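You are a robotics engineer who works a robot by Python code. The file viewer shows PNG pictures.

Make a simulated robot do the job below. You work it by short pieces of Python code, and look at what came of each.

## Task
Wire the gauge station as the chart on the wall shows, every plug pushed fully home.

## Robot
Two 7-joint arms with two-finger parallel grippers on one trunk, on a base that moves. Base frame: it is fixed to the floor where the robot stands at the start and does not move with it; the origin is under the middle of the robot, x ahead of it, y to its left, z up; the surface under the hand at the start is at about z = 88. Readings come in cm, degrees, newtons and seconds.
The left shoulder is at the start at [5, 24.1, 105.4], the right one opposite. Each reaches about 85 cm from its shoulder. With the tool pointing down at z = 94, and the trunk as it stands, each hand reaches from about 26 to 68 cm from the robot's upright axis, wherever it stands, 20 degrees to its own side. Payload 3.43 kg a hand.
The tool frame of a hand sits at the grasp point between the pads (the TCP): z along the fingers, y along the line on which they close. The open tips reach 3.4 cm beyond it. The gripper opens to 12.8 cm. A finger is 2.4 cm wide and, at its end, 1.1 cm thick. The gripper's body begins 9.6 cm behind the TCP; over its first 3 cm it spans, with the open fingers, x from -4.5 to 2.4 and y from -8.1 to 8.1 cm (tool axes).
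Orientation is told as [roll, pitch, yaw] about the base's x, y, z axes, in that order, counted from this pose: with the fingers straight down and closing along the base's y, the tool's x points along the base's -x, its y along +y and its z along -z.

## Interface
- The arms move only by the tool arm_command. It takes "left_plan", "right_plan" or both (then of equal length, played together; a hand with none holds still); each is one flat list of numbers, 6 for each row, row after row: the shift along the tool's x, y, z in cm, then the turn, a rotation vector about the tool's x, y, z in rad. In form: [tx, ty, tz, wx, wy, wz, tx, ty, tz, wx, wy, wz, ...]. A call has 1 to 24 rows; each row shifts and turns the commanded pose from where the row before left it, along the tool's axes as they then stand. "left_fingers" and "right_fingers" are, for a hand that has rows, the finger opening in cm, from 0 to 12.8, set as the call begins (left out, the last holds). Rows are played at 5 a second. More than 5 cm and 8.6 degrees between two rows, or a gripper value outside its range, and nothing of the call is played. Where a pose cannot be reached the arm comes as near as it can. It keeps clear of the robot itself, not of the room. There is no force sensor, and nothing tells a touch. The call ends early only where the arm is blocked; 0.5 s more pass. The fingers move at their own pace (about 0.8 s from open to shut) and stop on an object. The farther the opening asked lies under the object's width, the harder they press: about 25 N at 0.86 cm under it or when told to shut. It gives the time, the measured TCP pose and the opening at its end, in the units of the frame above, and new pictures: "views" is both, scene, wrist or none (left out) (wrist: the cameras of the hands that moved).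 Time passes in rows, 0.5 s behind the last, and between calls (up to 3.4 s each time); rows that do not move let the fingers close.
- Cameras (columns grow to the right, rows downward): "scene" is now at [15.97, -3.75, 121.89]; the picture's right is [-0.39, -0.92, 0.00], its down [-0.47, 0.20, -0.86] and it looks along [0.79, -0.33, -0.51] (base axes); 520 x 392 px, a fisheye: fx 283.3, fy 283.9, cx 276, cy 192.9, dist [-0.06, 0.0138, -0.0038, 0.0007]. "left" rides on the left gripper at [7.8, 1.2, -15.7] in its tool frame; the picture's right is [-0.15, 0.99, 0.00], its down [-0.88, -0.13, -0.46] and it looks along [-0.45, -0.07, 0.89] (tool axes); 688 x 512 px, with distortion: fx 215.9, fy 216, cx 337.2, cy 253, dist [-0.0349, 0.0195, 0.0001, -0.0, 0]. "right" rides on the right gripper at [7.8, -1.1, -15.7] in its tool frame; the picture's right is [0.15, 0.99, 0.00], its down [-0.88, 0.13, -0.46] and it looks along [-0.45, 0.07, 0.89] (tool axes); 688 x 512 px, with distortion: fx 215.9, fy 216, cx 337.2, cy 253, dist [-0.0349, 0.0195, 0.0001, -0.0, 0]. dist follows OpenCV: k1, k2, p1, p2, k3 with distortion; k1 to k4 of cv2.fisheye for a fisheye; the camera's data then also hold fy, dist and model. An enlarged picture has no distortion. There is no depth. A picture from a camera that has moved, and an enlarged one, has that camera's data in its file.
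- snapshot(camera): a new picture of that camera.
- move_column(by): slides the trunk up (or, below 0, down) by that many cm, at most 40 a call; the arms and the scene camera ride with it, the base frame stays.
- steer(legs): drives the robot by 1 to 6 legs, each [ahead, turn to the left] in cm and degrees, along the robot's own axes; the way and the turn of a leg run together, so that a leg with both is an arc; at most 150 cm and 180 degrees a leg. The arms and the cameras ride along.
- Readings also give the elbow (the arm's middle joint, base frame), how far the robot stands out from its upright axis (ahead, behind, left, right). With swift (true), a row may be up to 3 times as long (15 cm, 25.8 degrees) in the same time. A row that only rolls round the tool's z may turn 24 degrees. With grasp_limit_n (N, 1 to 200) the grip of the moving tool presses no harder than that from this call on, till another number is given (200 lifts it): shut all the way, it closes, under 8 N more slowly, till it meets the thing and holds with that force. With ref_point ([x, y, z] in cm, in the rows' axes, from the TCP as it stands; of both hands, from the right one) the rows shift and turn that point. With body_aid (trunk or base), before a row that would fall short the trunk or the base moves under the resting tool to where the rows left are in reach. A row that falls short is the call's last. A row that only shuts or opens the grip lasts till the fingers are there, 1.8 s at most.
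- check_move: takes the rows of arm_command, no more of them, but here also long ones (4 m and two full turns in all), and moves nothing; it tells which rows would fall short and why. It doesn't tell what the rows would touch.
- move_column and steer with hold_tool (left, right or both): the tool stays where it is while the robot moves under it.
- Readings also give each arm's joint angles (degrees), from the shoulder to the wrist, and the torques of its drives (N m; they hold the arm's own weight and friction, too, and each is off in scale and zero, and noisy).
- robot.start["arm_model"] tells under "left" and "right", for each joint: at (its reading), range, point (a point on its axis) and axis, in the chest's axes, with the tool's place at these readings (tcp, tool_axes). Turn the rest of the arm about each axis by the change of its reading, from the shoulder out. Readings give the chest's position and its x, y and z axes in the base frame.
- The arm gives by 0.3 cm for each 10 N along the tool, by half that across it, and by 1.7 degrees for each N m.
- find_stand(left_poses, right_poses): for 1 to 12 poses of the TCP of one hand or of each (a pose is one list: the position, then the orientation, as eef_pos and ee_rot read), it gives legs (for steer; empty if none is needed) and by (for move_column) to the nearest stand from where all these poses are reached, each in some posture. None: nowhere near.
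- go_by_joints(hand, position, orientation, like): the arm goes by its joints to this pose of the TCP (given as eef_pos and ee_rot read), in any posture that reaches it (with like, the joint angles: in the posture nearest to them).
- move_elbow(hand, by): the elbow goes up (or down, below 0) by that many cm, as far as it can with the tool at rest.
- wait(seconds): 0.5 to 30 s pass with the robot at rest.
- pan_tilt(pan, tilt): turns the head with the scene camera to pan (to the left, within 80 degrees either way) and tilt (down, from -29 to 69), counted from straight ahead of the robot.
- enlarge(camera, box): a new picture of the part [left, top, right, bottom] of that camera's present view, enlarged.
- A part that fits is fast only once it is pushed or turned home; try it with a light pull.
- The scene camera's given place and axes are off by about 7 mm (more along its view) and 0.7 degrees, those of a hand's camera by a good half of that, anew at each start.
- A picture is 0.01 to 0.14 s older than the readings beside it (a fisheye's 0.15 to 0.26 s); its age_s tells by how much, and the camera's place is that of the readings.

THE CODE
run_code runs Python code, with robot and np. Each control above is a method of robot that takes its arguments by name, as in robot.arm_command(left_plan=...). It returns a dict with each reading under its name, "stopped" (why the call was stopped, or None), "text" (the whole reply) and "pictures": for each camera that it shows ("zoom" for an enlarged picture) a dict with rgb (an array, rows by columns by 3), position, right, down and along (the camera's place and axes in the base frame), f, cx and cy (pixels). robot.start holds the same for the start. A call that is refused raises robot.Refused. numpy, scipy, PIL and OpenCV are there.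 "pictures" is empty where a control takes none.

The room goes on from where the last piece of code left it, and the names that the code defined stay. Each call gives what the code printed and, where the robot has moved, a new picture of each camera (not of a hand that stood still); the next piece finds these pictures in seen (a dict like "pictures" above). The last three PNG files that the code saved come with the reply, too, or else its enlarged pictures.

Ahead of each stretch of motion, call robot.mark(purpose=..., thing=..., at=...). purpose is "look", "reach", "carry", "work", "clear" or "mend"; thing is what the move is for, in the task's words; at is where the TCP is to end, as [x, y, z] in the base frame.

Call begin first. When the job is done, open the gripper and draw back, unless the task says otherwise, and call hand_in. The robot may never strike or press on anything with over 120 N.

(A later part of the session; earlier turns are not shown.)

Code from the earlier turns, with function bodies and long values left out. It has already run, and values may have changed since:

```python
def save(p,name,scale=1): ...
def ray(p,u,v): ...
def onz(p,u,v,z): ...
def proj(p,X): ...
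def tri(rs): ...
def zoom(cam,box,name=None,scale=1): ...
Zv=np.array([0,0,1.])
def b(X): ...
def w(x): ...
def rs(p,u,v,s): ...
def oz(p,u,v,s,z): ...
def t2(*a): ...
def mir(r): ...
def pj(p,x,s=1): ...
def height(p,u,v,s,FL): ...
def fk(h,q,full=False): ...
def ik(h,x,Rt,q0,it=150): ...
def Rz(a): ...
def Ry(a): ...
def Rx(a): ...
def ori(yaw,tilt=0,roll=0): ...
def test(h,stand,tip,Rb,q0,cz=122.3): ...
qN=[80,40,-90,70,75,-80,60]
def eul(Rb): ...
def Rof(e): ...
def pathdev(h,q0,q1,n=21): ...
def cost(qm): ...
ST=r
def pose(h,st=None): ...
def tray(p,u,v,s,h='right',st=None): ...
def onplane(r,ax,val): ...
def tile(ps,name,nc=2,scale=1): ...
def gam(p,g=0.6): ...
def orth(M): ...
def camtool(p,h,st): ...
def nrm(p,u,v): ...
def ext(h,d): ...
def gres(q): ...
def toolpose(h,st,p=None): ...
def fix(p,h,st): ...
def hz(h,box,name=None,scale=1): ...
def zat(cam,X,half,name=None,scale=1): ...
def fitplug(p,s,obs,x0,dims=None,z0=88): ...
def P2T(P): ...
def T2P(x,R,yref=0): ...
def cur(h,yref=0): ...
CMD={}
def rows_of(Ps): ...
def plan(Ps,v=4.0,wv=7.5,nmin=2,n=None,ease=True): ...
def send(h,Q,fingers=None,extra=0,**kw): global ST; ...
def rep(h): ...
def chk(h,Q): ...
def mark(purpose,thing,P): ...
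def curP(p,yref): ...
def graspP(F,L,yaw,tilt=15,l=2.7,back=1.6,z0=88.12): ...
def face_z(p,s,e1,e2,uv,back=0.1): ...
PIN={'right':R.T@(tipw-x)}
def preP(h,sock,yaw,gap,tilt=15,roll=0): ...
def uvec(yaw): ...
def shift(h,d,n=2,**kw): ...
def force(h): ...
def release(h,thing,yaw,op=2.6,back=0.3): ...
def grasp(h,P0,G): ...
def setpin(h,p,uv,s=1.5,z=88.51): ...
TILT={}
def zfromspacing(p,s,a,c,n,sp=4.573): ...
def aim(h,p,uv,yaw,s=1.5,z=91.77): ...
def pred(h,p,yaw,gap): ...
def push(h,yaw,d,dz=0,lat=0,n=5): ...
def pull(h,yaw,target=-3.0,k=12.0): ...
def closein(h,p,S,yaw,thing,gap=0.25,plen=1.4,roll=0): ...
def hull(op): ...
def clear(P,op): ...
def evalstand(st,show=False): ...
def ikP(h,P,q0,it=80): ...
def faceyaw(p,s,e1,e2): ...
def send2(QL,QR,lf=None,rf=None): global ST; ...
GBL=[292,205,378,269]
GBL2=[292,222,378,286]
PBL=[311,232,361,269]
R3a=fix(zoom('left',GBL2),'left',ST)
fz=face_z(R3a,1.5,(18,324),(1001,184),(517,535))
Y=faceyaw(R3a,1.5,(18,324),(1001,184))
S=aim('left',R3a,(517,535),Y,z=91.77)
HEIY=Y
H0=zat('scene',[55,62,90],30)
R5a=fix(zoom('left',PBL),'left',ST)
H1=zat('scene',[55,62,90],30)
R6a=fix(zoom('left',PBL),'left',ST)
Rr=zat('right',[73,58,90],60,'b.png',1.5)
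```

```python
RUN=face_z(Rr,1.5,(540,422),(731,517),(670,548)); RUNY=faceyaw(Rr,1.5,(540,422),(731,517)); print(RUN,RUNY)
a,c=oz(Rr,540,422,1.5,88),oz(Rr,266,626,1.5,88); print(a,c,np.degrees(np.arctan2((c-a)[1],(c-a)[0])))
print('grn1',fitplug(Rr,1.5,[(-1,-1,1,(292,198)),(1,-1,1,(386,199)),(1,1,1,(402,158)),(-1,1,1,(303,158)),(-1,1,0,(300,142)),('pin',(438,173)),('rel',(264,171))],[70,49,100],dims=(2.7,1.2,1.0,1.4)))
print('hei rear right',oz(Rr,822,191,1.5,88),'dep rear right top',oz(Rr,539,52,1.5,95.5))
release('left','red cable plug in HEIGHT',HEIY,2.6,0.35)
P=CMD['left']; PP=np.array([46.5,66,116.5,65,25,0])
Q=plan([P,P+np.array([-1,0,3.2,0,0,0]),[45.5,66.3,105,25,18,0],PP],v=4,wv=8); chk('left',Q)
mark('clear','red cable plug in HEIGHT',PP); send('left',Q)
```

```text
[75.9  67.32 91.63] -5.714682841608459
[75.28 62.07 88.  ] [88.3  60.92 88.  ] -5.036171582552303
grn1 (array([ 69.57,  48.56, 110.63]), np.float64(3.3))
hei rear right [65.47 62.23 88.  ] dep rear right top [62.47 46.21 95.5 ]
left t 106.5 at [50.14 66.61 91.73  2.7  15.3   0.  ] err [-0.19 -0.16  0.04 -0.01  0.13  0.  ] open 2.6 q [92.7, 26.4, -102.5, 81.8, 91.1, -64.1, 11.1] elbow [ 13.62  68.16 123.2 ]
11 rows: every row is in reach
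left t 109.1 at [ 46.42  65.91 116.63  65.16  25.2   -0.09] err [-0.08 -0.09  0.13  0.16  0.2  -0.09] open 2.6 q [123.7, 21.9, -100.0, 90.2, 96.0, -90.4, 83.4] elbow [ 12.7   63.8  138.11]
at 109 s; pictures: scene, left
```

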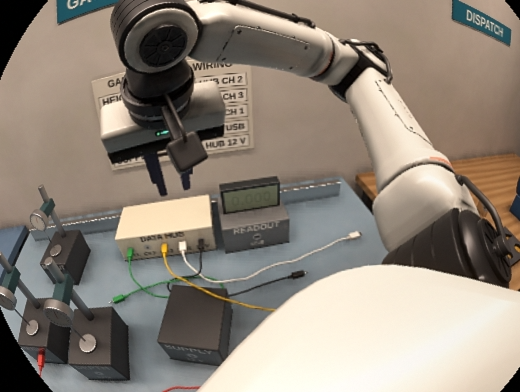

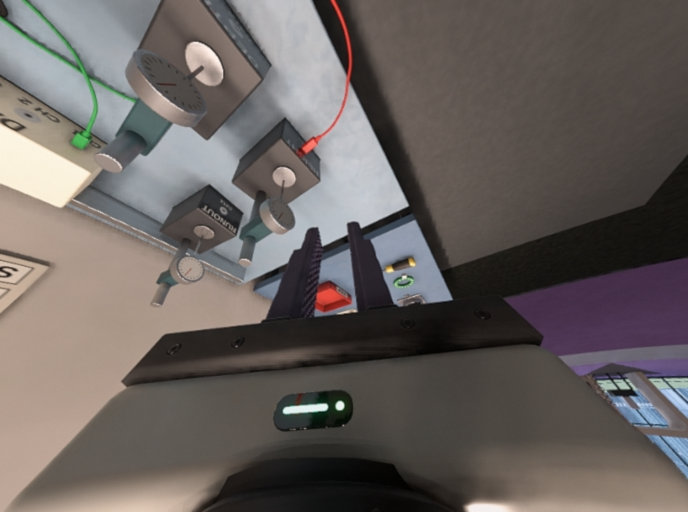

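```python
JOB={'right':{'blk2':((68,5,88.5),-85,15,0),'SUP':((48.3,32.5,91.7),-13,15,0),'wh2':((76.3,-10.5,88.5),-90,15,0),'RO':((79.3,13.7,91.7),0,15,0),'yel1':((56,-6,88.5),-100,15,0),'DEP':((44.8,50.7,91.7),2,15,0)},
'left':{'grn1':((69.6,48.5,88.5),110,15,0),'RUN':((75.2,67.3,91.7),-5.5,15,-28),'red2':((43.5,22.5,88.5),-95,15,0),'gap':((47,59,102),0,15,0),'CH2':((81.3,40.6,91.7),-1,15,0)}}
for st in [(14.5,34.3,3),(14.5,36,0),(16,36,0),(15,38,0),(15,36,-4),(16,38,-4)]: print(st,evalstand(st))
print(b(ST['chest position']),47.6+ST['robot x, y, heading'][2],ST['stands out'])
```

```text
(14.5, 34.3, 3) {'blk2': 24, 'SUP': 19, 'wh2': 30, 'RO': 39, 'yel1': 22, 'DEP': 6, 'grn1': 18, 'RUN': 41, 'red2': 25, 'gap': 0, 'CH2': 21}
(14.5, 36, 0) {'blk2': 24, 'SUP': 19, 'wh2': 31, 'RO': 40, 'yel1': 23, 'DEP': 6, 'grn1': 15, 'RUN': 44, 'red2': 24, 'gap': -2, 'CH2': 24}
(16, 36, 0) {'blk2': 24, 'SUP': 16, 'wh2': 30, 'RO': 39, 'yel1': 23, 'DEP': 5, 'grn1': 11, 'RUN': 45, 'red2': 24, 'gap': -3, 'CH2': 28}
(15, 38, 0) {'blk2': 25, 'SUP': 15, 'wh2': 32, 'RO': 40, 'yel1': 24, 'DEP': 9, 'grn1': 14, 'RUN': 45, 'red2': 21, 'gap': -2, 'CH2': 22}
(15, 36, -4) {'blk2': 24, 'SUP': 21, 'wh2': 23, 'RO': 40, 'yel1': 23, 'DEP': 3, 'grn1': 10, 'RUN': 46, 'red2': 28, 'gap': -4, 'CH2': 34}
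(16, 38, -4) {'blk2': 25, 'SUP': 16, 'wh2': 27, 'RO': 40, 'yel1': 23, 'DEP': 6, 'grn1': 7, 'RUN': 48, 'red2': 24, 'gap': -5, 'CH2': 32}
[ 17.32  19.03 122.21] 47.4 [55.9, 28.0, 40.2, 55.8]
at 109 s; pictures: none, as the robot has not moved
```

```python
c=b(ST['chest position']); hd0=47.6+ST['robot x, y, heading'][2]; tgt=np.array([14,35.]); d=tgt-c[:2]; a=np.degrees(np.arctan2(d[1],d[0]))
legs=[[0,float(a-hd0)],[float(np.linalg.norm(d)),0],[0,float(3-a)]]; print(legs)
mark('reach','green cable plug',graspP(69.6,48.6,110))
r=robot.steer(legs=legs); print(r['text'])
ST=robot.pan_tilt(pan=2,tilt=42); save(ST['pictures']['scene'],'a.png',2)
print(b(ST['chest position']),47.6+ST['robot x, y, heading'][2],cur('left'),cur('right'))
```

```text
[[0, 54.34299401520611], [16.314018425396284, 0], [0, -98.74299401520611]]
t: 117.2
left_eef_pos: [78.74, -18.74, 119.63]
left_ee_rot: [-0.4, -25.2, -29.4]
left_opening: 2.6
left_joint angles: [123.5, 22.1, -99.7, 90.5, 95.9, -90.3, 83.4]
left_joint torques: [13.64, 1.26, 5.88, -2.19, -0.48, 0.11, -0.08]
left_elbow: [80.3, 14.21, 138.19]
right_eef_pos: [40.3, -36.43, 118.95]
right_ee_rot: [-0.1, -31.9, -83.8]
right_opening: 2.49
right_joint angles: [121.0, 59.8, -86.2, 129.4, 89.9, -111.9, 100.9]
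right_joint torques: [10.5, -2.79, 4.02, -3.0, -0.5, -0.14, -0.06]
right_elbow: [12.38, -35.56, 131.4]
trunk travel left (down, up): [-39.3, 0.8]
robot x, y, heading: [34.82, 12.74, -47.0]
stands out: [55.8, 28.0, 40.3, 55.8]
chest position: [35.26, 12.87, 122.23]
chest axes: [[0.683, -0.7304, 0.0], [0.7304, 0.683, -0.0001], [0.0001, 0.0001, 1.0]]
head pan, tilt: [-61.9, 34.9]
[ 14.27  34.71 122.23] 0.6000000000000014 [ 68.31  45.91 116.55  18.07  25.    -0.27] [ 55.52   4.11 116.06 -36.25  31.9   -0.08]
at 119 s; pictures: scene, right, left, a.png
```

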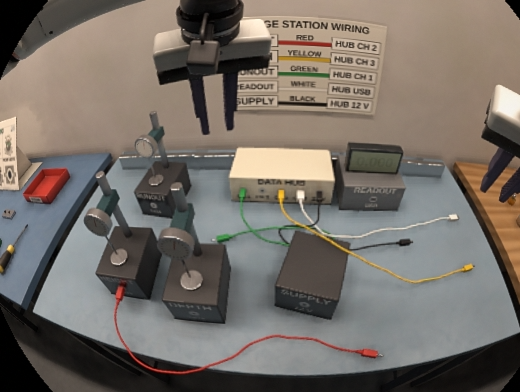

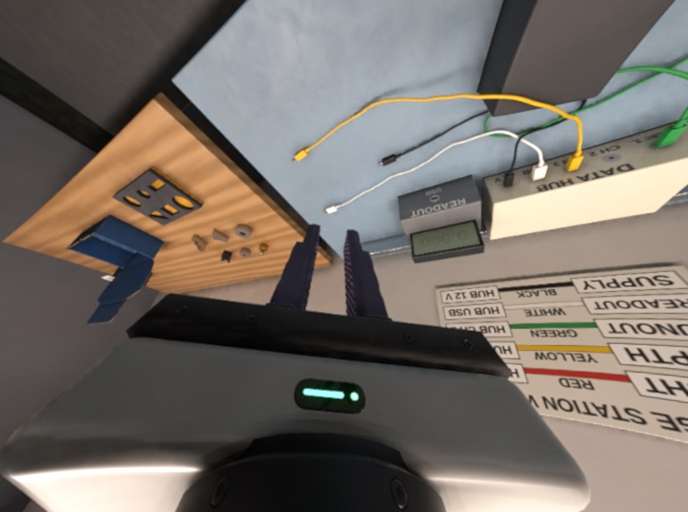

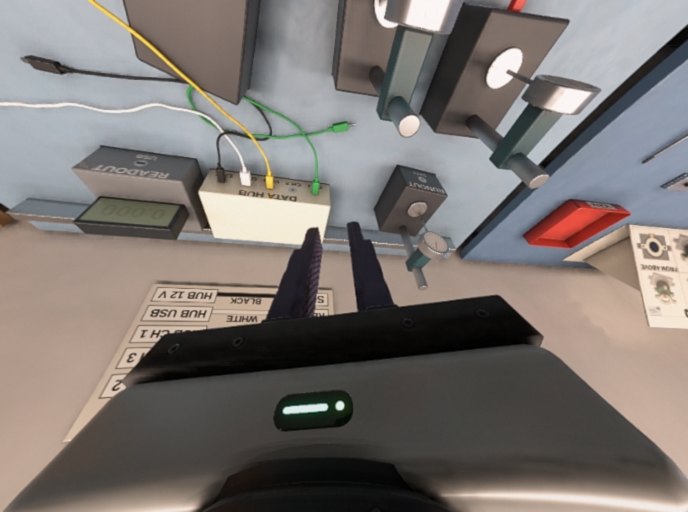

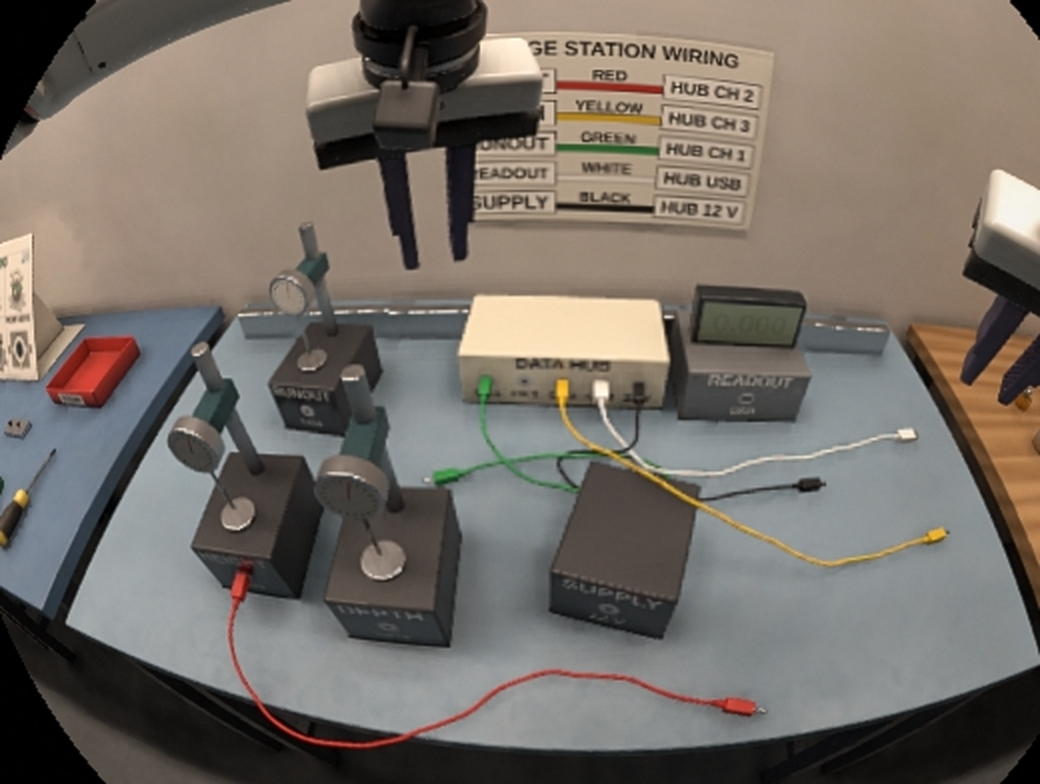

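```python
M1=hz('left',[290,70,470,240],'a.png',1.5)
M2=hz('left',[370,60,610,240],'b.png',1.5)
M3=zoom('scene',[70,100,230,260],'c.png',1.8)
ch=b(ST['chest position']); hd=47.6+ST['robot x, y, heading'][2]
```

```text
at 119 s; pictures: a.png, b.png, c.png
```

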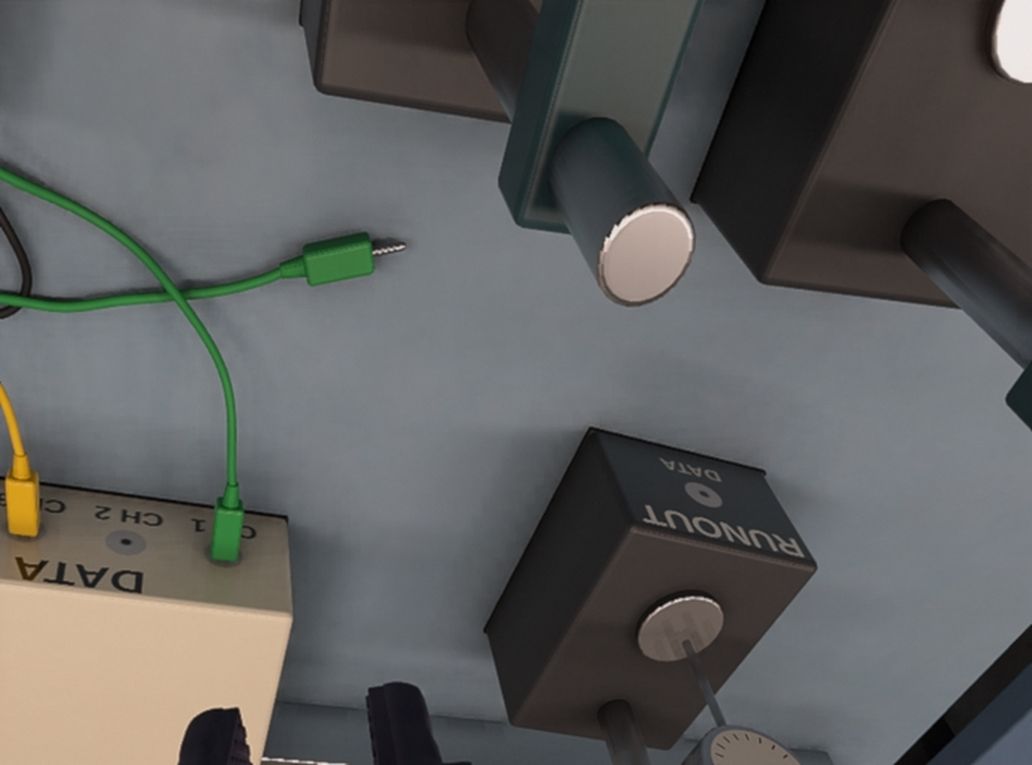

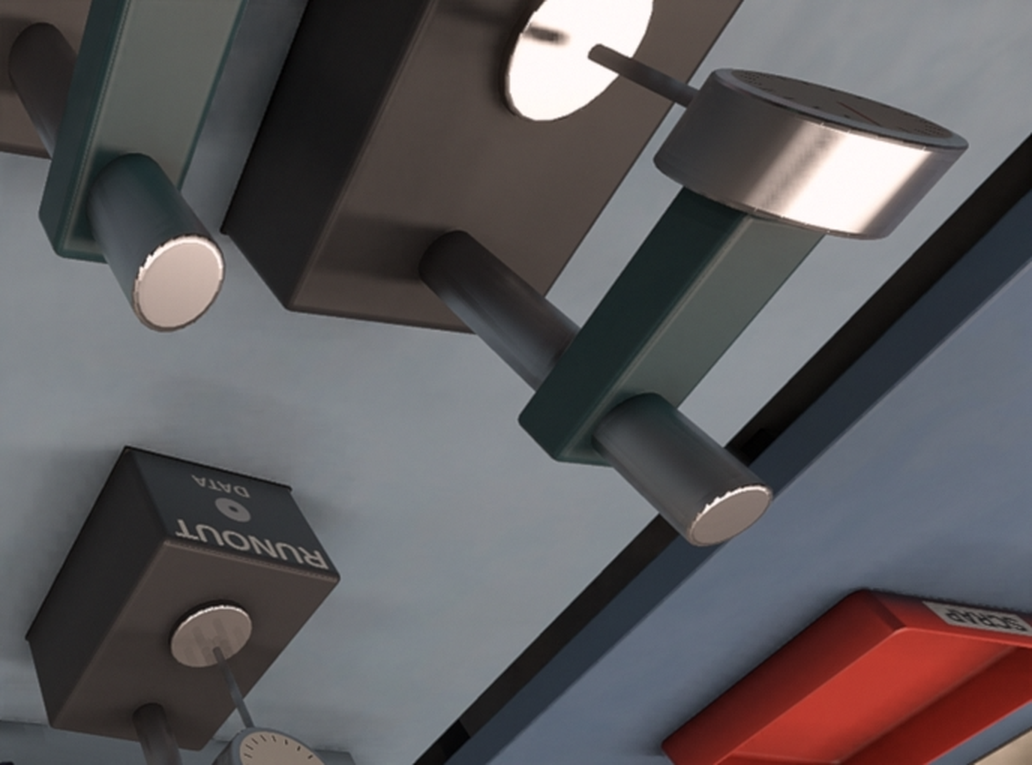

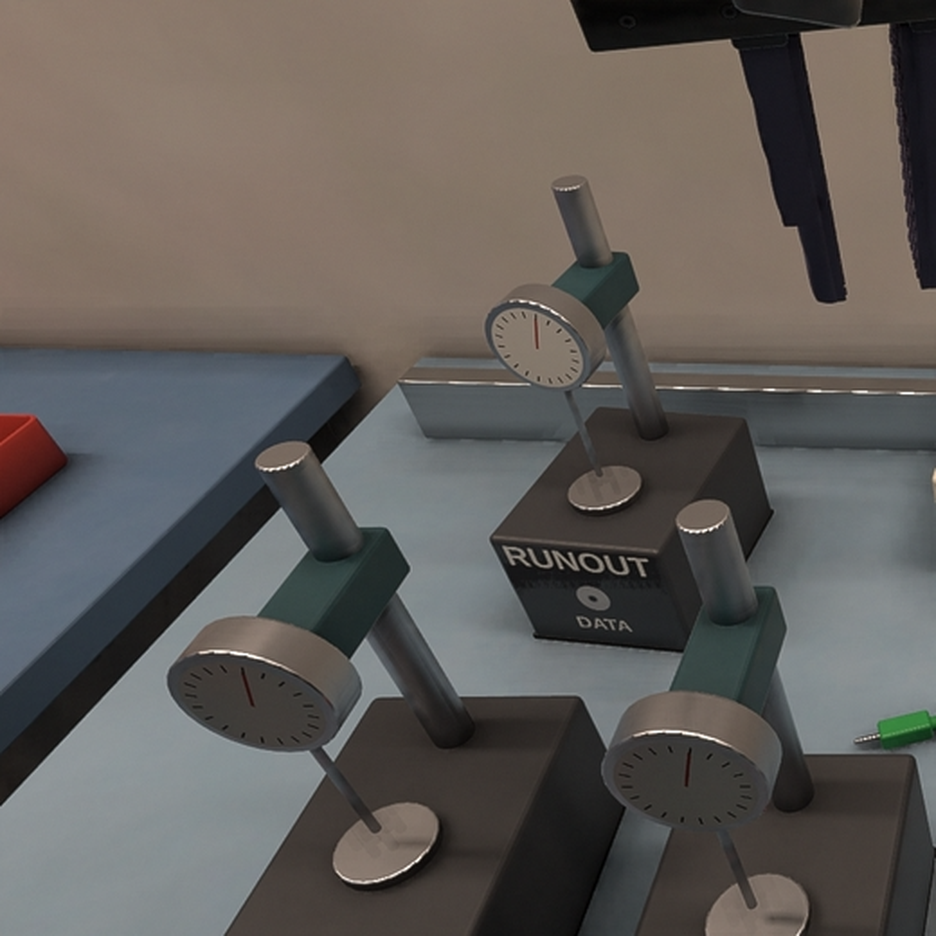

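```python
RUN=face_z(M1,1.5,(592,427),(766,471),(703,494)); RUNY=faceyaw(M1,1.5,(592,427),(766,471)); print(RUN,RUNY)
a,c=oz(M1,592,427,1.5,88),oz(M1,483,631,1.5,88); print(np.degrees(np.arctan2((c-a)[1],(c-a)[0])))
g1,e=fitplug(M1,1.5,[(-1,-1,1,(307,287)),(1,-1,1,(375,273)),(1,1,1,(372,241)),(-1,1,1,(303,255)),('pin',(406,246)),('rel',(280,271))],[70,49,110],dims=(2.7,1.2,1.0,1.4)); print(g1,e)
print('dep col',t2((M1,645,254,1.5),(M3,702,517,1.8)),oz(M1,645,254,1.5,111.4),'hei col',t2((M2,730,515,1.5),(M3,283,457,1.8)),oz(M2,730,515,1.5,111.4))
print('hei clamp',oz(M2,556,460,1.5,106.7),'hei rear',oz(M1,693,202,1.5,88),'CH2',face_z(M1,1.5,(0,478),(288,517),(125,541)),faceyaw(M1,1.5,(0,478),(288,517)))
print('hei dial',oz(M2,838,105,1.5,105.4))
```

```text
[75.55 67.3  91.64] -5.5101406717637875
-5.75346923750571
[ 69.34  48.74 109.47] 1.6
dep col (array([ 59.83,  51.3 , 110.94]), array([0.07, 0.07])) [ 59.69  51.02 111.4 ] hei col (array([ 62.94,  68.63, 110.66]), array([0.06, 0.06])) [ 62.62  67.76 111.4 ]
hei clamp [ 64.03  66.68 106.7 ] hei rear [65.21 62.56 88.  ] CH2 [81.89 40.67 91.56] -0.9656782360216608
hei dial [ 55.53  67.7  105.4 ]
at 119 s; pictures: none, as the robot has not moved
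```

```python
def obox(c,yaw,h): return (np.array(c,float),Rz(yaw),np.array(h,float))
OB={}
def gauge(n,sock,yaw):
    u=uvec(yaw); s=np.array([sock[0],sock[1],0])
    OB[n+'box']=obox(s+u*6.4+Zv*91.75,yaw,[6.5,4.9,3.8]); OB[n+'col']=obox(s+u*10.8+np.array([-u[1],u[0],0])*0.7+Zv*103.4,yaw,[1,1.1,8])
    OB[n+'clamp']=obox(s+u*9+np.array([-u[1],u[0],0])*0.7+Zv*105.4,yaw,[3.4,1.4,1.4]); OB[n+'dial']=obox(s+u*4.8+np.array([-u[1],u[0],0])*0.7+Zv*105.4,yaw,[1.2,2.8,2.7]); OB[n+'rod']=obox(s+u*5.2+np.array([-u[1],u[0],0])*0.7+Zv*100,yaw,[.3,.4,5])
gauge('hei',(51.9,66.8),2.7);gauge('dep',(49.0,50.6),1.9);gauge('run',(75.6,67.3),-5.6)
OB['hub']=obox([87.5,36.1,91.75],-1,[5.9,12.3,3.8]);OB['sup']=obox([58.5,29.8,91.75],-13,[6.4,5.3,3.8]);OB['ro']=obox([85,13.8,91.75],0,[5.5,8,3.8]);OB['disp']=obox([85.5,13.8,99],0,[1.5,7.3,4])
def gpts(h,op):
    g=lambda xs,ys,zs:[(x,y,z) for x in xs for y in ys for z in zs]
    cy=1.4 if h=='left' else -0.9
    P=g([-2.4,0,2.4],np.linspace(-6,6,9),[-9.6,-12,-15])+g([-4.5],[-2,0,2],[-11,-15])+g([5.8,7.8,9.8],[cy-2,cy,cy+2],[-14.5,-16.5,-19])+g([4,5],[cy-1,cy+1],[-16,-18])
    P+=[(4.3*np.cos(a),4.3*np.sin(a),z) for a in np.linspace(0,6.28,13) for z in (-15,-17,-19,-21,-24,-27)]
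    Fg=[(x,s*(op/2+t),z) for x in(-1.2,1.2) for s in(-1,1) for t,z in ((0,3.4),(1.1,3.4),(1.1,1),(1.55,-1),(1.55,-3),(1.6,-5.5),(1.7,-8))]
    return np.array(P+Fg,float)
def clearance(h,Q,op=1.2,skip=()):
    G_=gpts(h,op); best={}
    Q=np.array(Q,float); Q=np.r_[Q,(Q[1:]+Q[:-1])/2] if len(Q)>1 else Q
    for P in Q:
        x,R=P2T(P); X=G_@R.T+x
        for n,(c,Ro,hh) in OB.items():
            if n in skip: continue
            d=np.abs((X-c)@Ro)-hh; d=(np.linalg.norm(np.maximum(d,0),axis=1)+np.minimum(d.max(1),0)).min()
            if d<best.get(n,(9,))[0]: best[n]=(round(float(d),1),np.round(P).tolist())
    for n,v in sorted(best.items(),key=lambda a:a[1][0])[:4]:
        if v[0]<4: print('  clear',n,v)
G=graspP(g1[0],g1[1],g1[2],tilt=5,back=1.65); PG=G+np.array([0,0,3.5,0,0,0]); P0=cur('left',20)
Q=plan([P0,[70,47,107,70,12,0],[69.6,48.3,97,103,6,0],PG],v=4,wv=8); chk('left',Q); clearance('left',list(Q)+[G],2.6)
PIN['left']=np.array([-2.95,0,3.6])
for roll in (-10,-14,-18):
    print(roll); clearance('left',[preP('left',RUN,RUNY,g,5,roll)+np.array([0,0,dz,0,0,0]) for g,dz in ((1.2,8),(1.2,4),(1.2,0),(0,0),(-1.4,0))])
print(ikP('left',G,qN),ikP('left',preP('left',RUN,RUNY,-2.5,5,-14),qN))
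```

```text
14 rows: every row is in reach
  clear depclamp (3.3, [69.0, 48.0, 92.0, 109.0, 5.0, 0.0])
  clear depcol (3.8, [70.0, 48.0, 99.0, 99.0, 7.0, 0.0])
-10
  clear runbox (0.3, [74.0, 67.0, 92.0, -6.0, 5.0, -10.0])
  clear heicol (1.7, [73.0, 68.0, 92.0, -6.0, 5.0, -10.0])
  clear rundial (2.0, [74.0, 67.0, 92.0, -6.0, 5.0, -10.0])
  clear heiclamp (2.2, [74.0, 67.0, 92.0, -6.0, 5.0, -10.0])
-14
  clear runbox (0.3, [74.0, 67.0, 92.0, -6.0, 5.0, -14.0])
  clear rundial (2.0, [74.0, 67.0, 92.0, -6.0, 5.0, -14.0])
  clear heicol (2.9, [73.0, 68.0, 92.0, -6.0, 5.0, -14.0])
  clear heiclamp (2.9, [73.0, 68.0, 92.0, -6.0, 5.0, -14.0])
-18
  clear runbox (0.3, [74.0, 67.0, 92.0, -6.0, 5.0, -18.0])
  clear rundial (2.0, [74.0, 67.0, 92.0, -6.0, 5.0, -18.0])
  clear heiclamp (3.4, [71.0, 68.0, 92.0, -6.0, 5.0, -18.0])
  clear heicol (3.8, [71.0, 68.0, 92.0, -6.0, 5.0, -18.0])
(array([ 81.32,  18.27, -88.63,  66.4 ,  81.04, -90.07, 157.25]), np.float64(3.606661615975983e-14), np.float64(14.74840946271891), array([ 48.66,  67.  , 117.74])) (array([ 81.22,  40.15, -80.95,  51.81,  96.22, -82.31,   4.63]), np.float64(1.111590790731193e-14), np.float64(32.68551325697969), array([ 43.54,  77.61, 118.73]))
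at 119 s; pictures: scene
```

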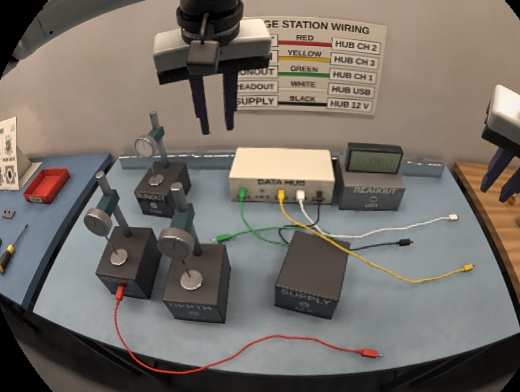

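```python
def armclear(h,P=None,el=None):
    P=cur(h) if P is None else P; el=b(ST[h+'_elbow']) if el is None else el
    x,R=P2T(P); wr=x-R[:,2]*23.6; out={}
    for n,(c,Ro,hh) in OB.items():
        m=99
        for t,r in [(t,3.8+1.0*t) for t in np.linspace(0,.9,19)]+[(1,7)]:
            d=np.abs((wr+(el-wr)*t-c)@Ro)-hh; m=min(m,np.linalg.norm(np.maximum(d,0))-r)
        if m<6: out[n]=round(m,1)
    print('  arm clear',out,'wrist',wr,'elbow',el)
mark('reach','green cable plug',G)
send('left',Q[:12]); armclear('left')
```

```text
left t 122.3 at [ 70.02  47.92 100.07  95.66   7.3   -0.3 ] err [ 0.29 -0.11 -0.11  0.07  0.07 -0.3 ] open 2.6 q [105.7, 14.4, -108.9, 65.7, 105.6, -88.8, 142.9] elbow [ 48.47  65.21 129.89]
  arm clear {} wrist [ 70.22  44.49 126.85] elbow [ 48.47  65.21 129.89]
at 122 s; pictures: scene, left
```

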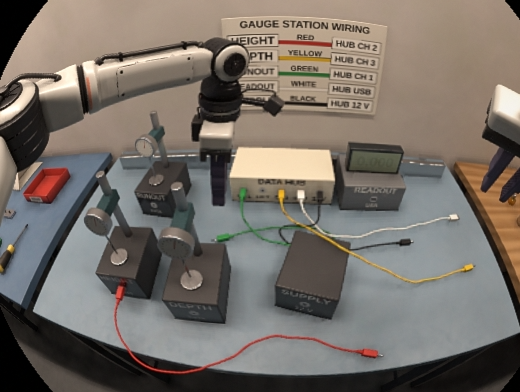

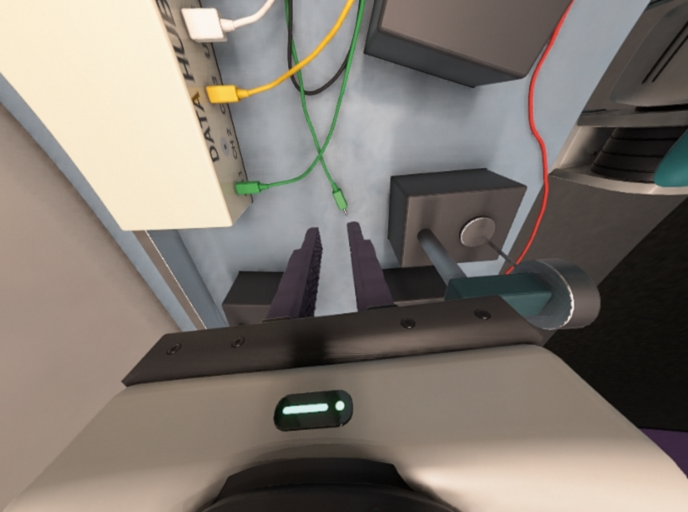

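```python
N1=zat('left',[69.3,48.7,88.5],30,'a.png',1.5)
```

```text
at 122 s; pictures: a.png
```

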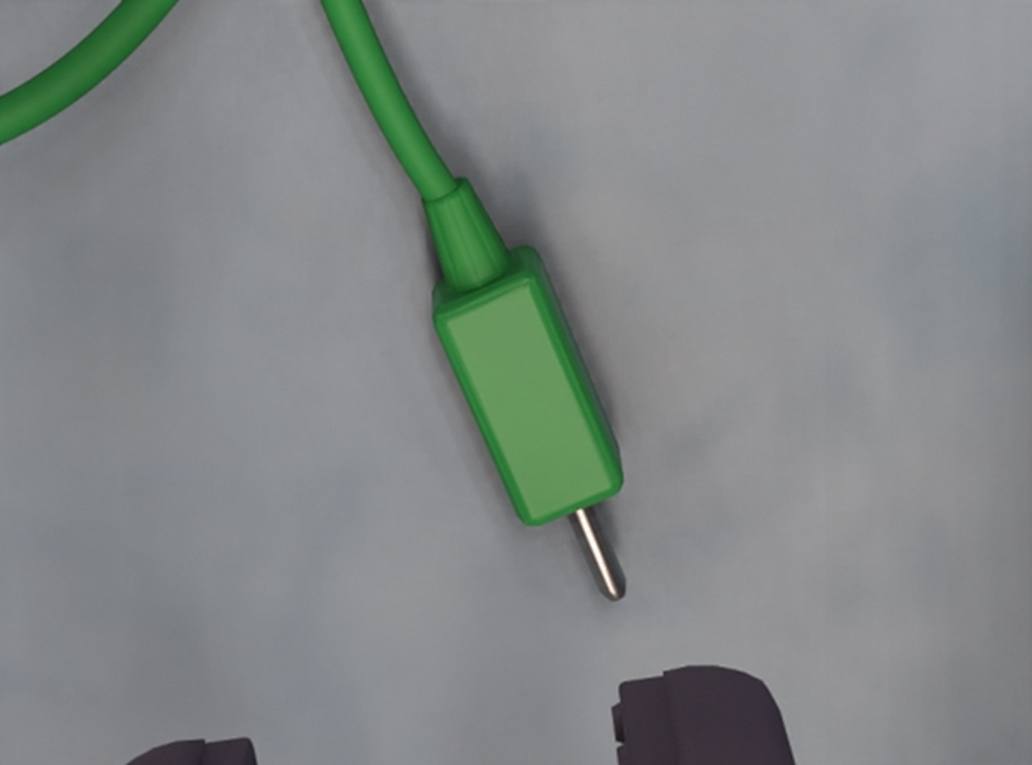

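```python
ob=[(1,-1,1,(527,529)),(1,1,1,(625,490)),(-1,-1,1,(432,315)),(-1,1,1,(533,271)),(-1,-1,0,(434,290)),(-1,1,0,(532,243)),('pin',(617,597)),('rel',(445,189))]
q,e=fitplug(N1,1.5,ob,[69.3,48.7,110,2.7,1.2,1,1.4]); print(q,e)
P0=curP(N1,90); G=graspP(q[0],q[1],q[2],tilt=5,l=q[3],back=1.65,z0=88.15); print(P0,G)
if e<5 and abs(q[2]-110)<4:
    mark('reach','green cable plug',G)
    send('left',plan([P0,G+np.array([0,0,4,-1,0,0]),G+np.array([0,0,1.5,0,0,0]),G],v=2.4)); armclear('left'); print(force('left'))
    N2=fix(zoom('left',GBL),'left',ST); save(N2,'a.png',1.5)
```

```text
[ 69.14  48.8  109.79   2.71   1.19   0.88   1.38] 4.6
[ 69.99  47.96 100.11  95.75   7.27  -0.19] [ 69.24  48.53  88.25 109.79   5.     0.  ]
left t 124.1 at [ 69.12  48.63  88.5  109.89   5.    -0.1 ] err [-0.12  0.1   0.25  0.1   0.   -0.1 ] open 2.6 q [94.9, 16.6, -112.7, 67.9, 100.8, -76.9, 158.2] elbow [ 49.29  66.23 124.2 ]
  arm clear {'depcol': np.float64(3.2)} wrist [ 69.87  46.4  115.4 ] elbow [ 49.29  66.23 124.2 ]
[0.43 0.43 0.02]
at 124 s; pictures: scene, left, a.png
```

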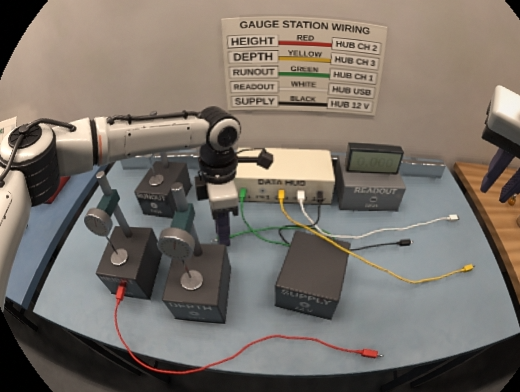

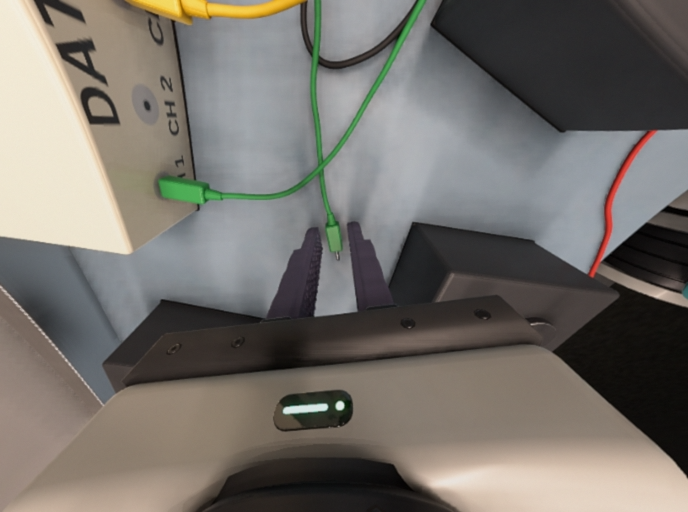

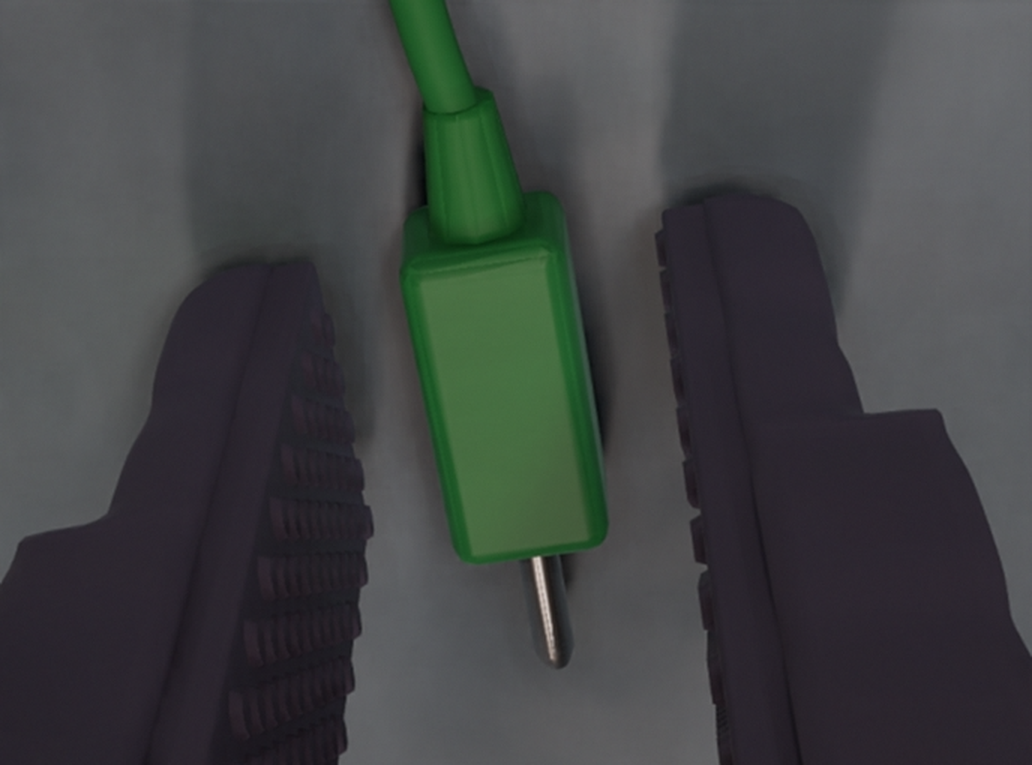

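```python
ob=[(1,-1,1,(457,566)),(1,1,1,(610,545)),(-1,-1,1,(401,267)),(-1,1,1,(557,245)),(-1,-1,0,(406,210)),(-1,1,0,(557,189)),('pin',(555,664)),('rel',(459,101))]
q,e=fitplug(N2,1.5,ob,[69.3,48.7,110,2.7,1.2,1,1.4]); P=curP(N2,90); proud=(np.r_[q[:2],0]+uvec(q[2])*q[3]/2-np.r_[P[:2],0])@uvec(q[2]); print(q,e,P,proud)
Pc=CMD['left']; P1=Pc+np.r_[uvec(q[2])*(proud-1.65),0,0,0]+np.array([0,0,-0.1,0,0,0])
send('left',np.array([Pc,P1,P1,P1]),fingers=0)
N3=fix(zoom('left',GBL),'left',ST); save(N3,'a.png',1.5)
```

```text
[ 69.1   48.69 109.61   2.67   1.2    1.03   1.42] 3.3 [ 69.09  48.63  88.52 109.96   4.92  -0.13] 1.3927991794109542
left t 124.8 at [ 69.25  48.49  88.44 109.88   5.1   -0.2 ] err [-0.08  0.21  0.29  0.1   0.1  -0.2 ] open 1.19 q [94.8, 16.2, -112.6, 67.4, 100.7, -76.9, 158.2] elbow [ 49.2   65.92 123.99]
at 125 s; pictures: scene, left, a.png
```

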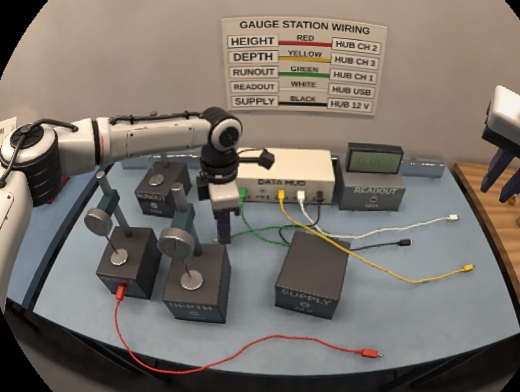

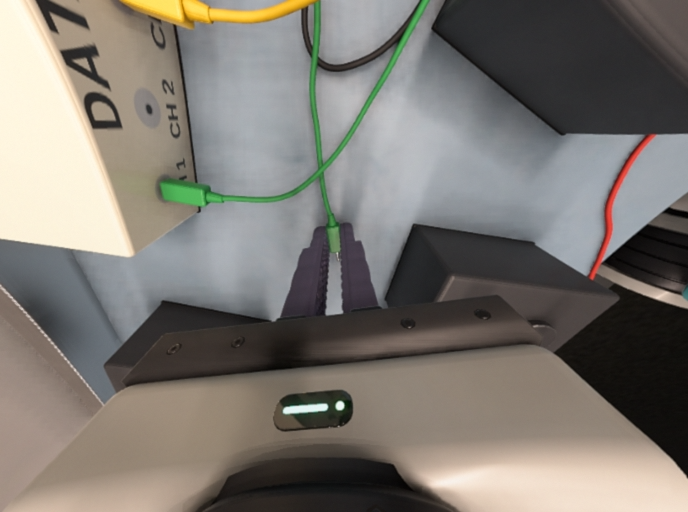

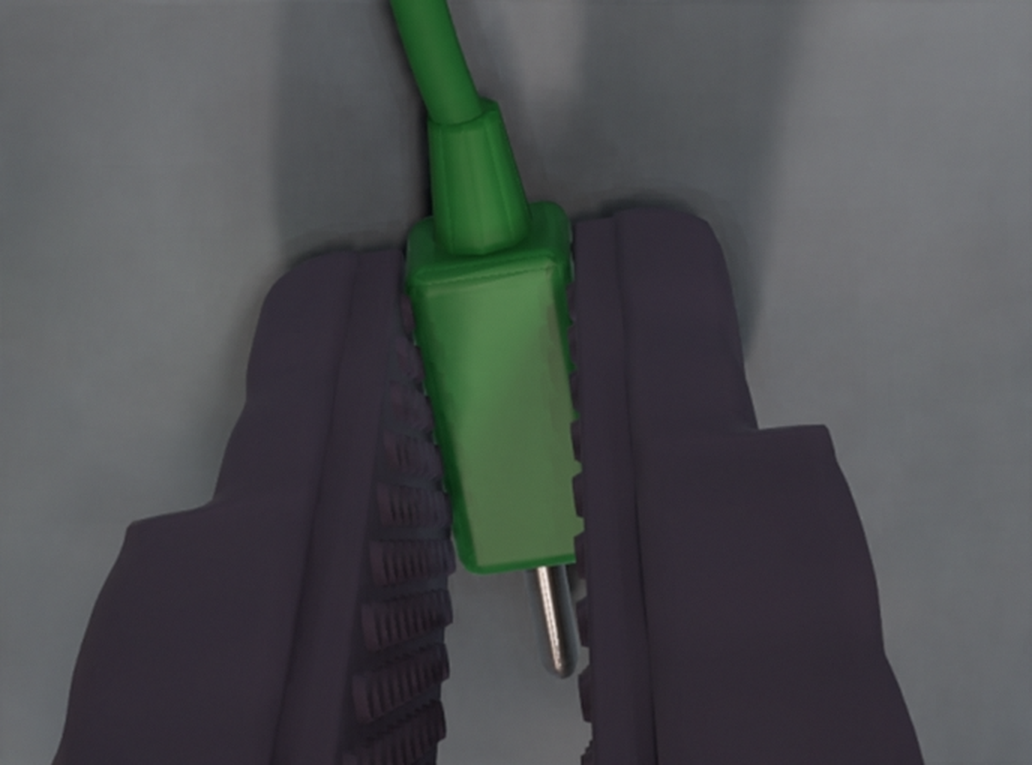

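```python
print(curP(N3,90))
setpin('left',N3,(562,674),z=88.53)
RR=-15
P0=curP(N3,90); P1=preP('left',RUN+np.array([0,0.2,0.12]),RUNY,1.1,TILT['left'],RR); print(P1)
Q=plan([P0,[69.6,48.8,93,105,5,0],[70.5,54,100.5,60,5,-4],[71,63.5,100.5,12,5,-12],[71.3,67.6,97,RUNY,5,RR],P1],v=3.5,wv=8); chk('left',Q); clearance('left',Q)
```

```text
[ 69.21  48.59  88.48 110.01   5.04  -0.16]
pin in tool [-2.89 -0.02  3.61] tilt 5.041618326487573
[ 71.58  67.9   91.71  -5.51   5.04 -15.  ]
19 rows: every row is in reach
  clear heicol (1.0, [71.0, 61.0, 100.0, 25.0, 5.0, -10.0])
  clear depcol (2.4, [70.0, 53.0, 100.0, 70.0, 5.0, -3.0])
  clear depclamp (2.6, [70.0, 49.0, 95.0, 100.0, 5.0, -0.0])
  clear runbox (2.8, [72.0, 68.0, 92.0, -6.0, 5.0, -15.0])
at 125 s; pictures: scene
```

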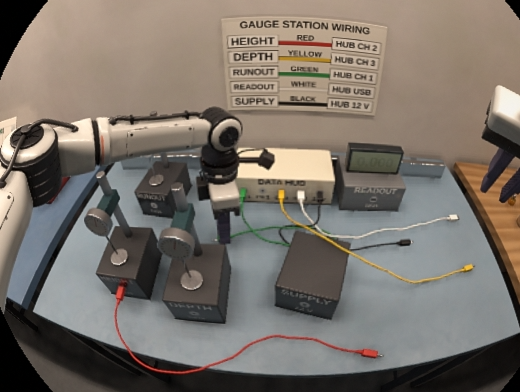

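```python
Q=plan([P0,[70,48.9,93,105,5,0],[72,54,101.5,62,5,-3],[72.3,63.5,102,12,5,-11],[71.6,67.7,98,RUNY,5,RR],P1],v=3.5,wv=8); chk('left',Q); clearance('left',Q)
mark('carry','green cable plug to RUNOUT',P1); send('left',Q); armclear('left')
N4=fix(zoom('left',GBL2),'left',ST); save(gam(N4,.6),'a.png',1.5)
N4w=hz('left',[255,210,415,330]); save(gam(N4w,.6),'b.png',1.5)
N4s=zat('scene',[72,67,97],45); save(gam(N4s,.7),'c.png',1.5)
```

```text
19 rows: every row is in reach
  clear runbox (2.8, [72.0, 68.0, 92.0, -6.0, 5.0, -15.0])
  clear depclamp (3.0, [70.0, 49.0, 92.0, 106.0, 5.0, -0.0])
  clear heicol (3.1, [72.0, 61.0, 102.0, 23.0, 5.0, -9.0])
  clear heiclamp (3.5, [72.0, 68.0, 92.0, -6.0, 5.0, -15.0])
left t 129.1 at [ 71.76  67.57  91.53  -5.56   4.87 -14.95] err [ 0.18 -0.32 -0.18 -0.05 -0.18  0.05] open 1.2 q [90.3, 47.8, -100.1, 64.5, 108.9, -73.9, 7.6] elbow [ 41.13  81.01 122.19]
  arm clear {'heicol': np.float64(5.7)} wrist [ 70.15  74.7  117.52] elbow [ 41.13  81.01 122.19]
at 129 s; pictures: scene, left, a.png, b.png, c.png
```

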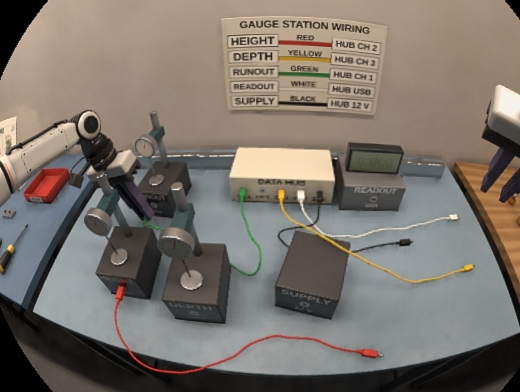

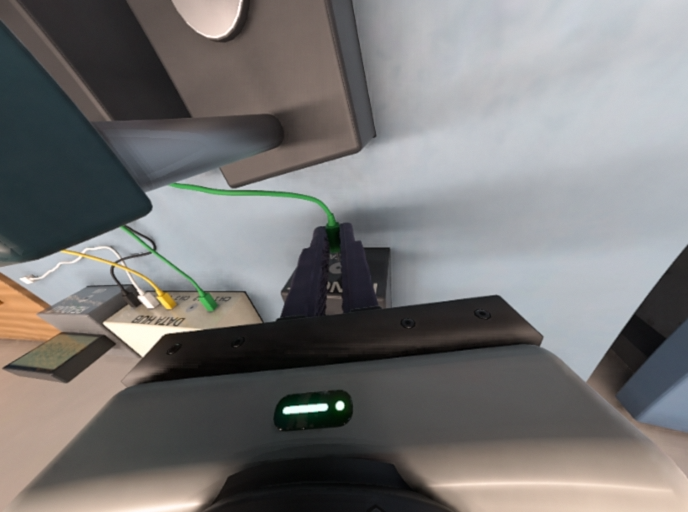

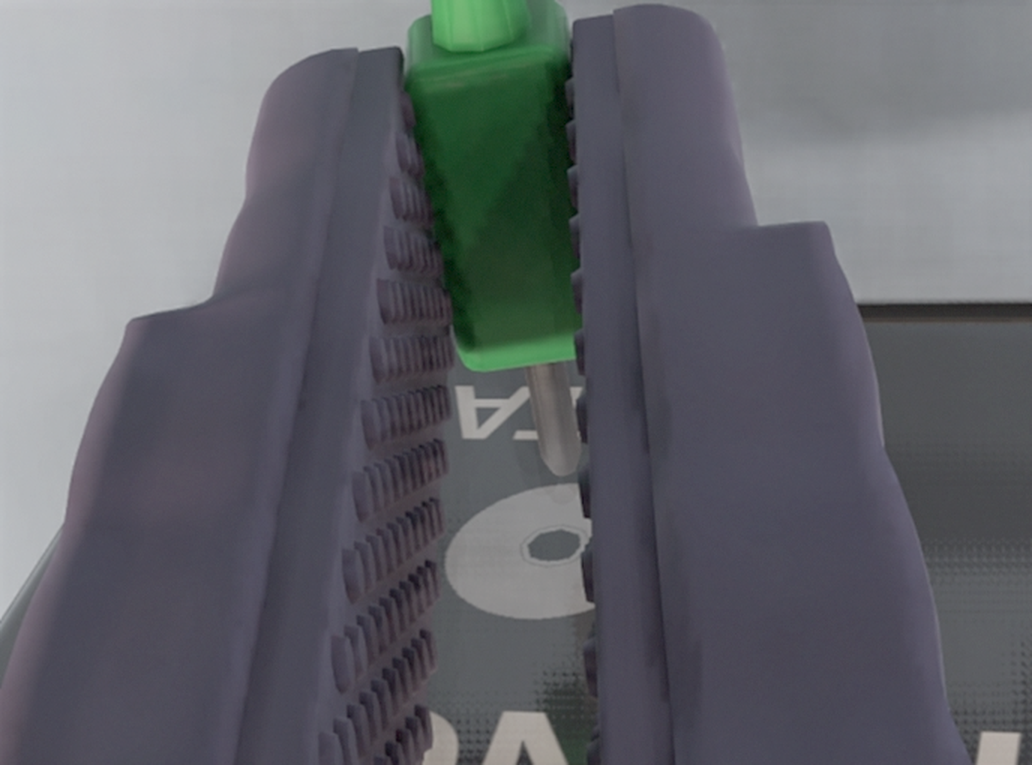

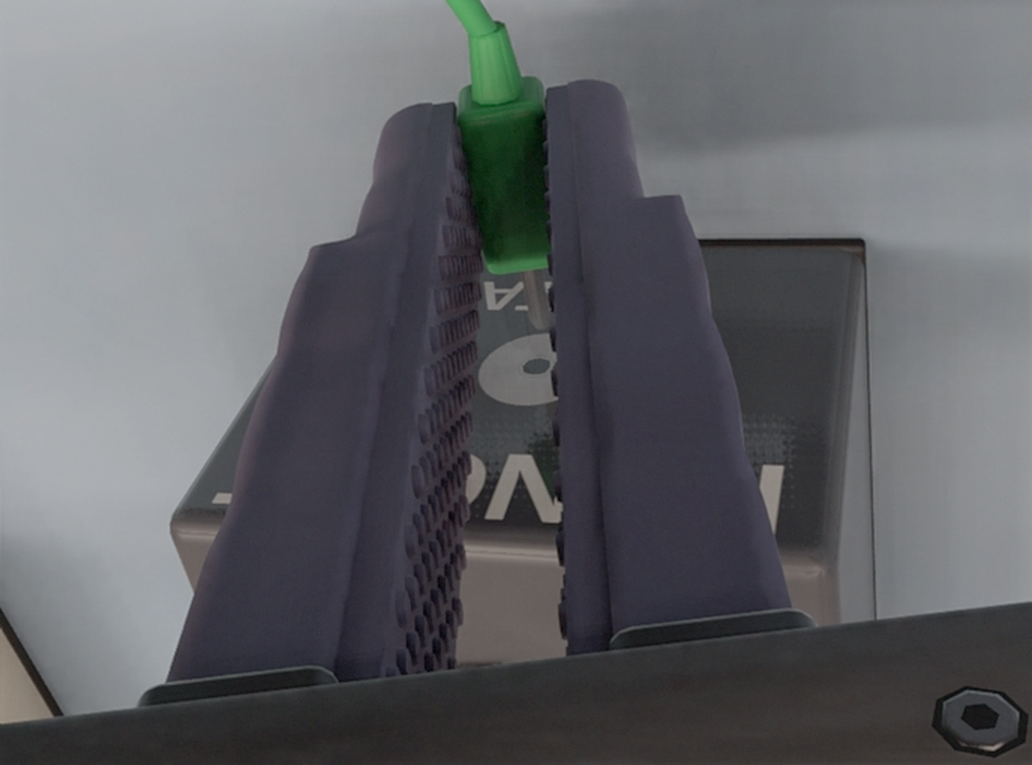

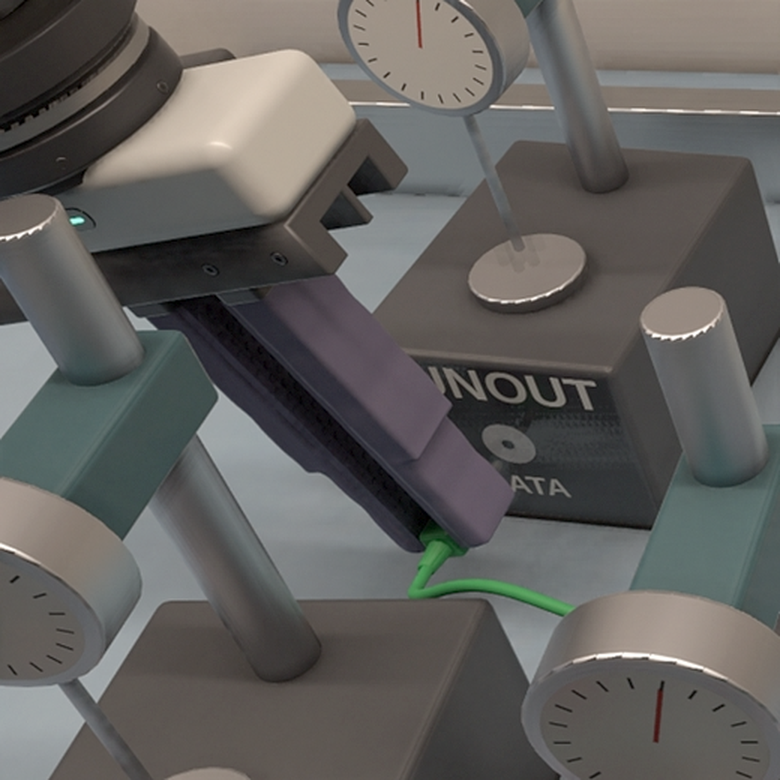

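```python
print(face_z(N4w,1.5,(700,239),(864,238),(538,366)),faceyaw(N4w,1.5,(700,239),(864,238)))
a,c=oz(N4w,864,238,1.5,88),oz(N4w,877,615,1.5,88); print(a,'side yaw',np.degrees(np.arctan2((c-a)[1],(c-a)[0])))
o,d=rs(N4,553,546,1.5);o=b(o);d=b(d);n=uvec(RUNY); print('on face',o+d*((a+n*0.1-o)@n)/(d@n))
S=aim('left',N4,(553,546),RUNY,z=91.77)
```

```text
[75.33 67.12 91.7 ] -5.2097474861698725
[75.69 72.11 88.  ] side yaw -5.048331650502837
on face [75.31 67.11 91.76]
socket [75.3  67.11 91.77] pin [74.64 67.32 91.61] gap 0.68 lat -0.14 dz 0.16 pose [ 71.76  67.6   91.57  -5.48   4.9  -14.91]
at 129 s; pictures: none, as the robot has not moved
```

```python
RUNY=-5.4
N5=closein('left',N4,S,RUNY,'green cable plug into RUNOUT',gap=0.25,roll=RR)
```

```text
left t 130.5 at [ 72.16  67.36  91.59  -5.49   4.97 -15.05] err [-0.01 -0.05 -0.13 -0.09 -0.07 -0.05] open 1.2 q [90.2, 47.0, -99.9, 63.4, 108.9, -74.1, 7.4] elbow [ 41.43  80.35 121.87]
pin px [[574.65 607.18]] arrives [[582.11 648.42]]
pose [ 72.1   67.42  91.66  -5.43   4.89 -14.94] target [ 72.17  67.42  91.72  -5.4    5.04 -15.  ]
at 131 s; pictures: scene, left, a.png
```

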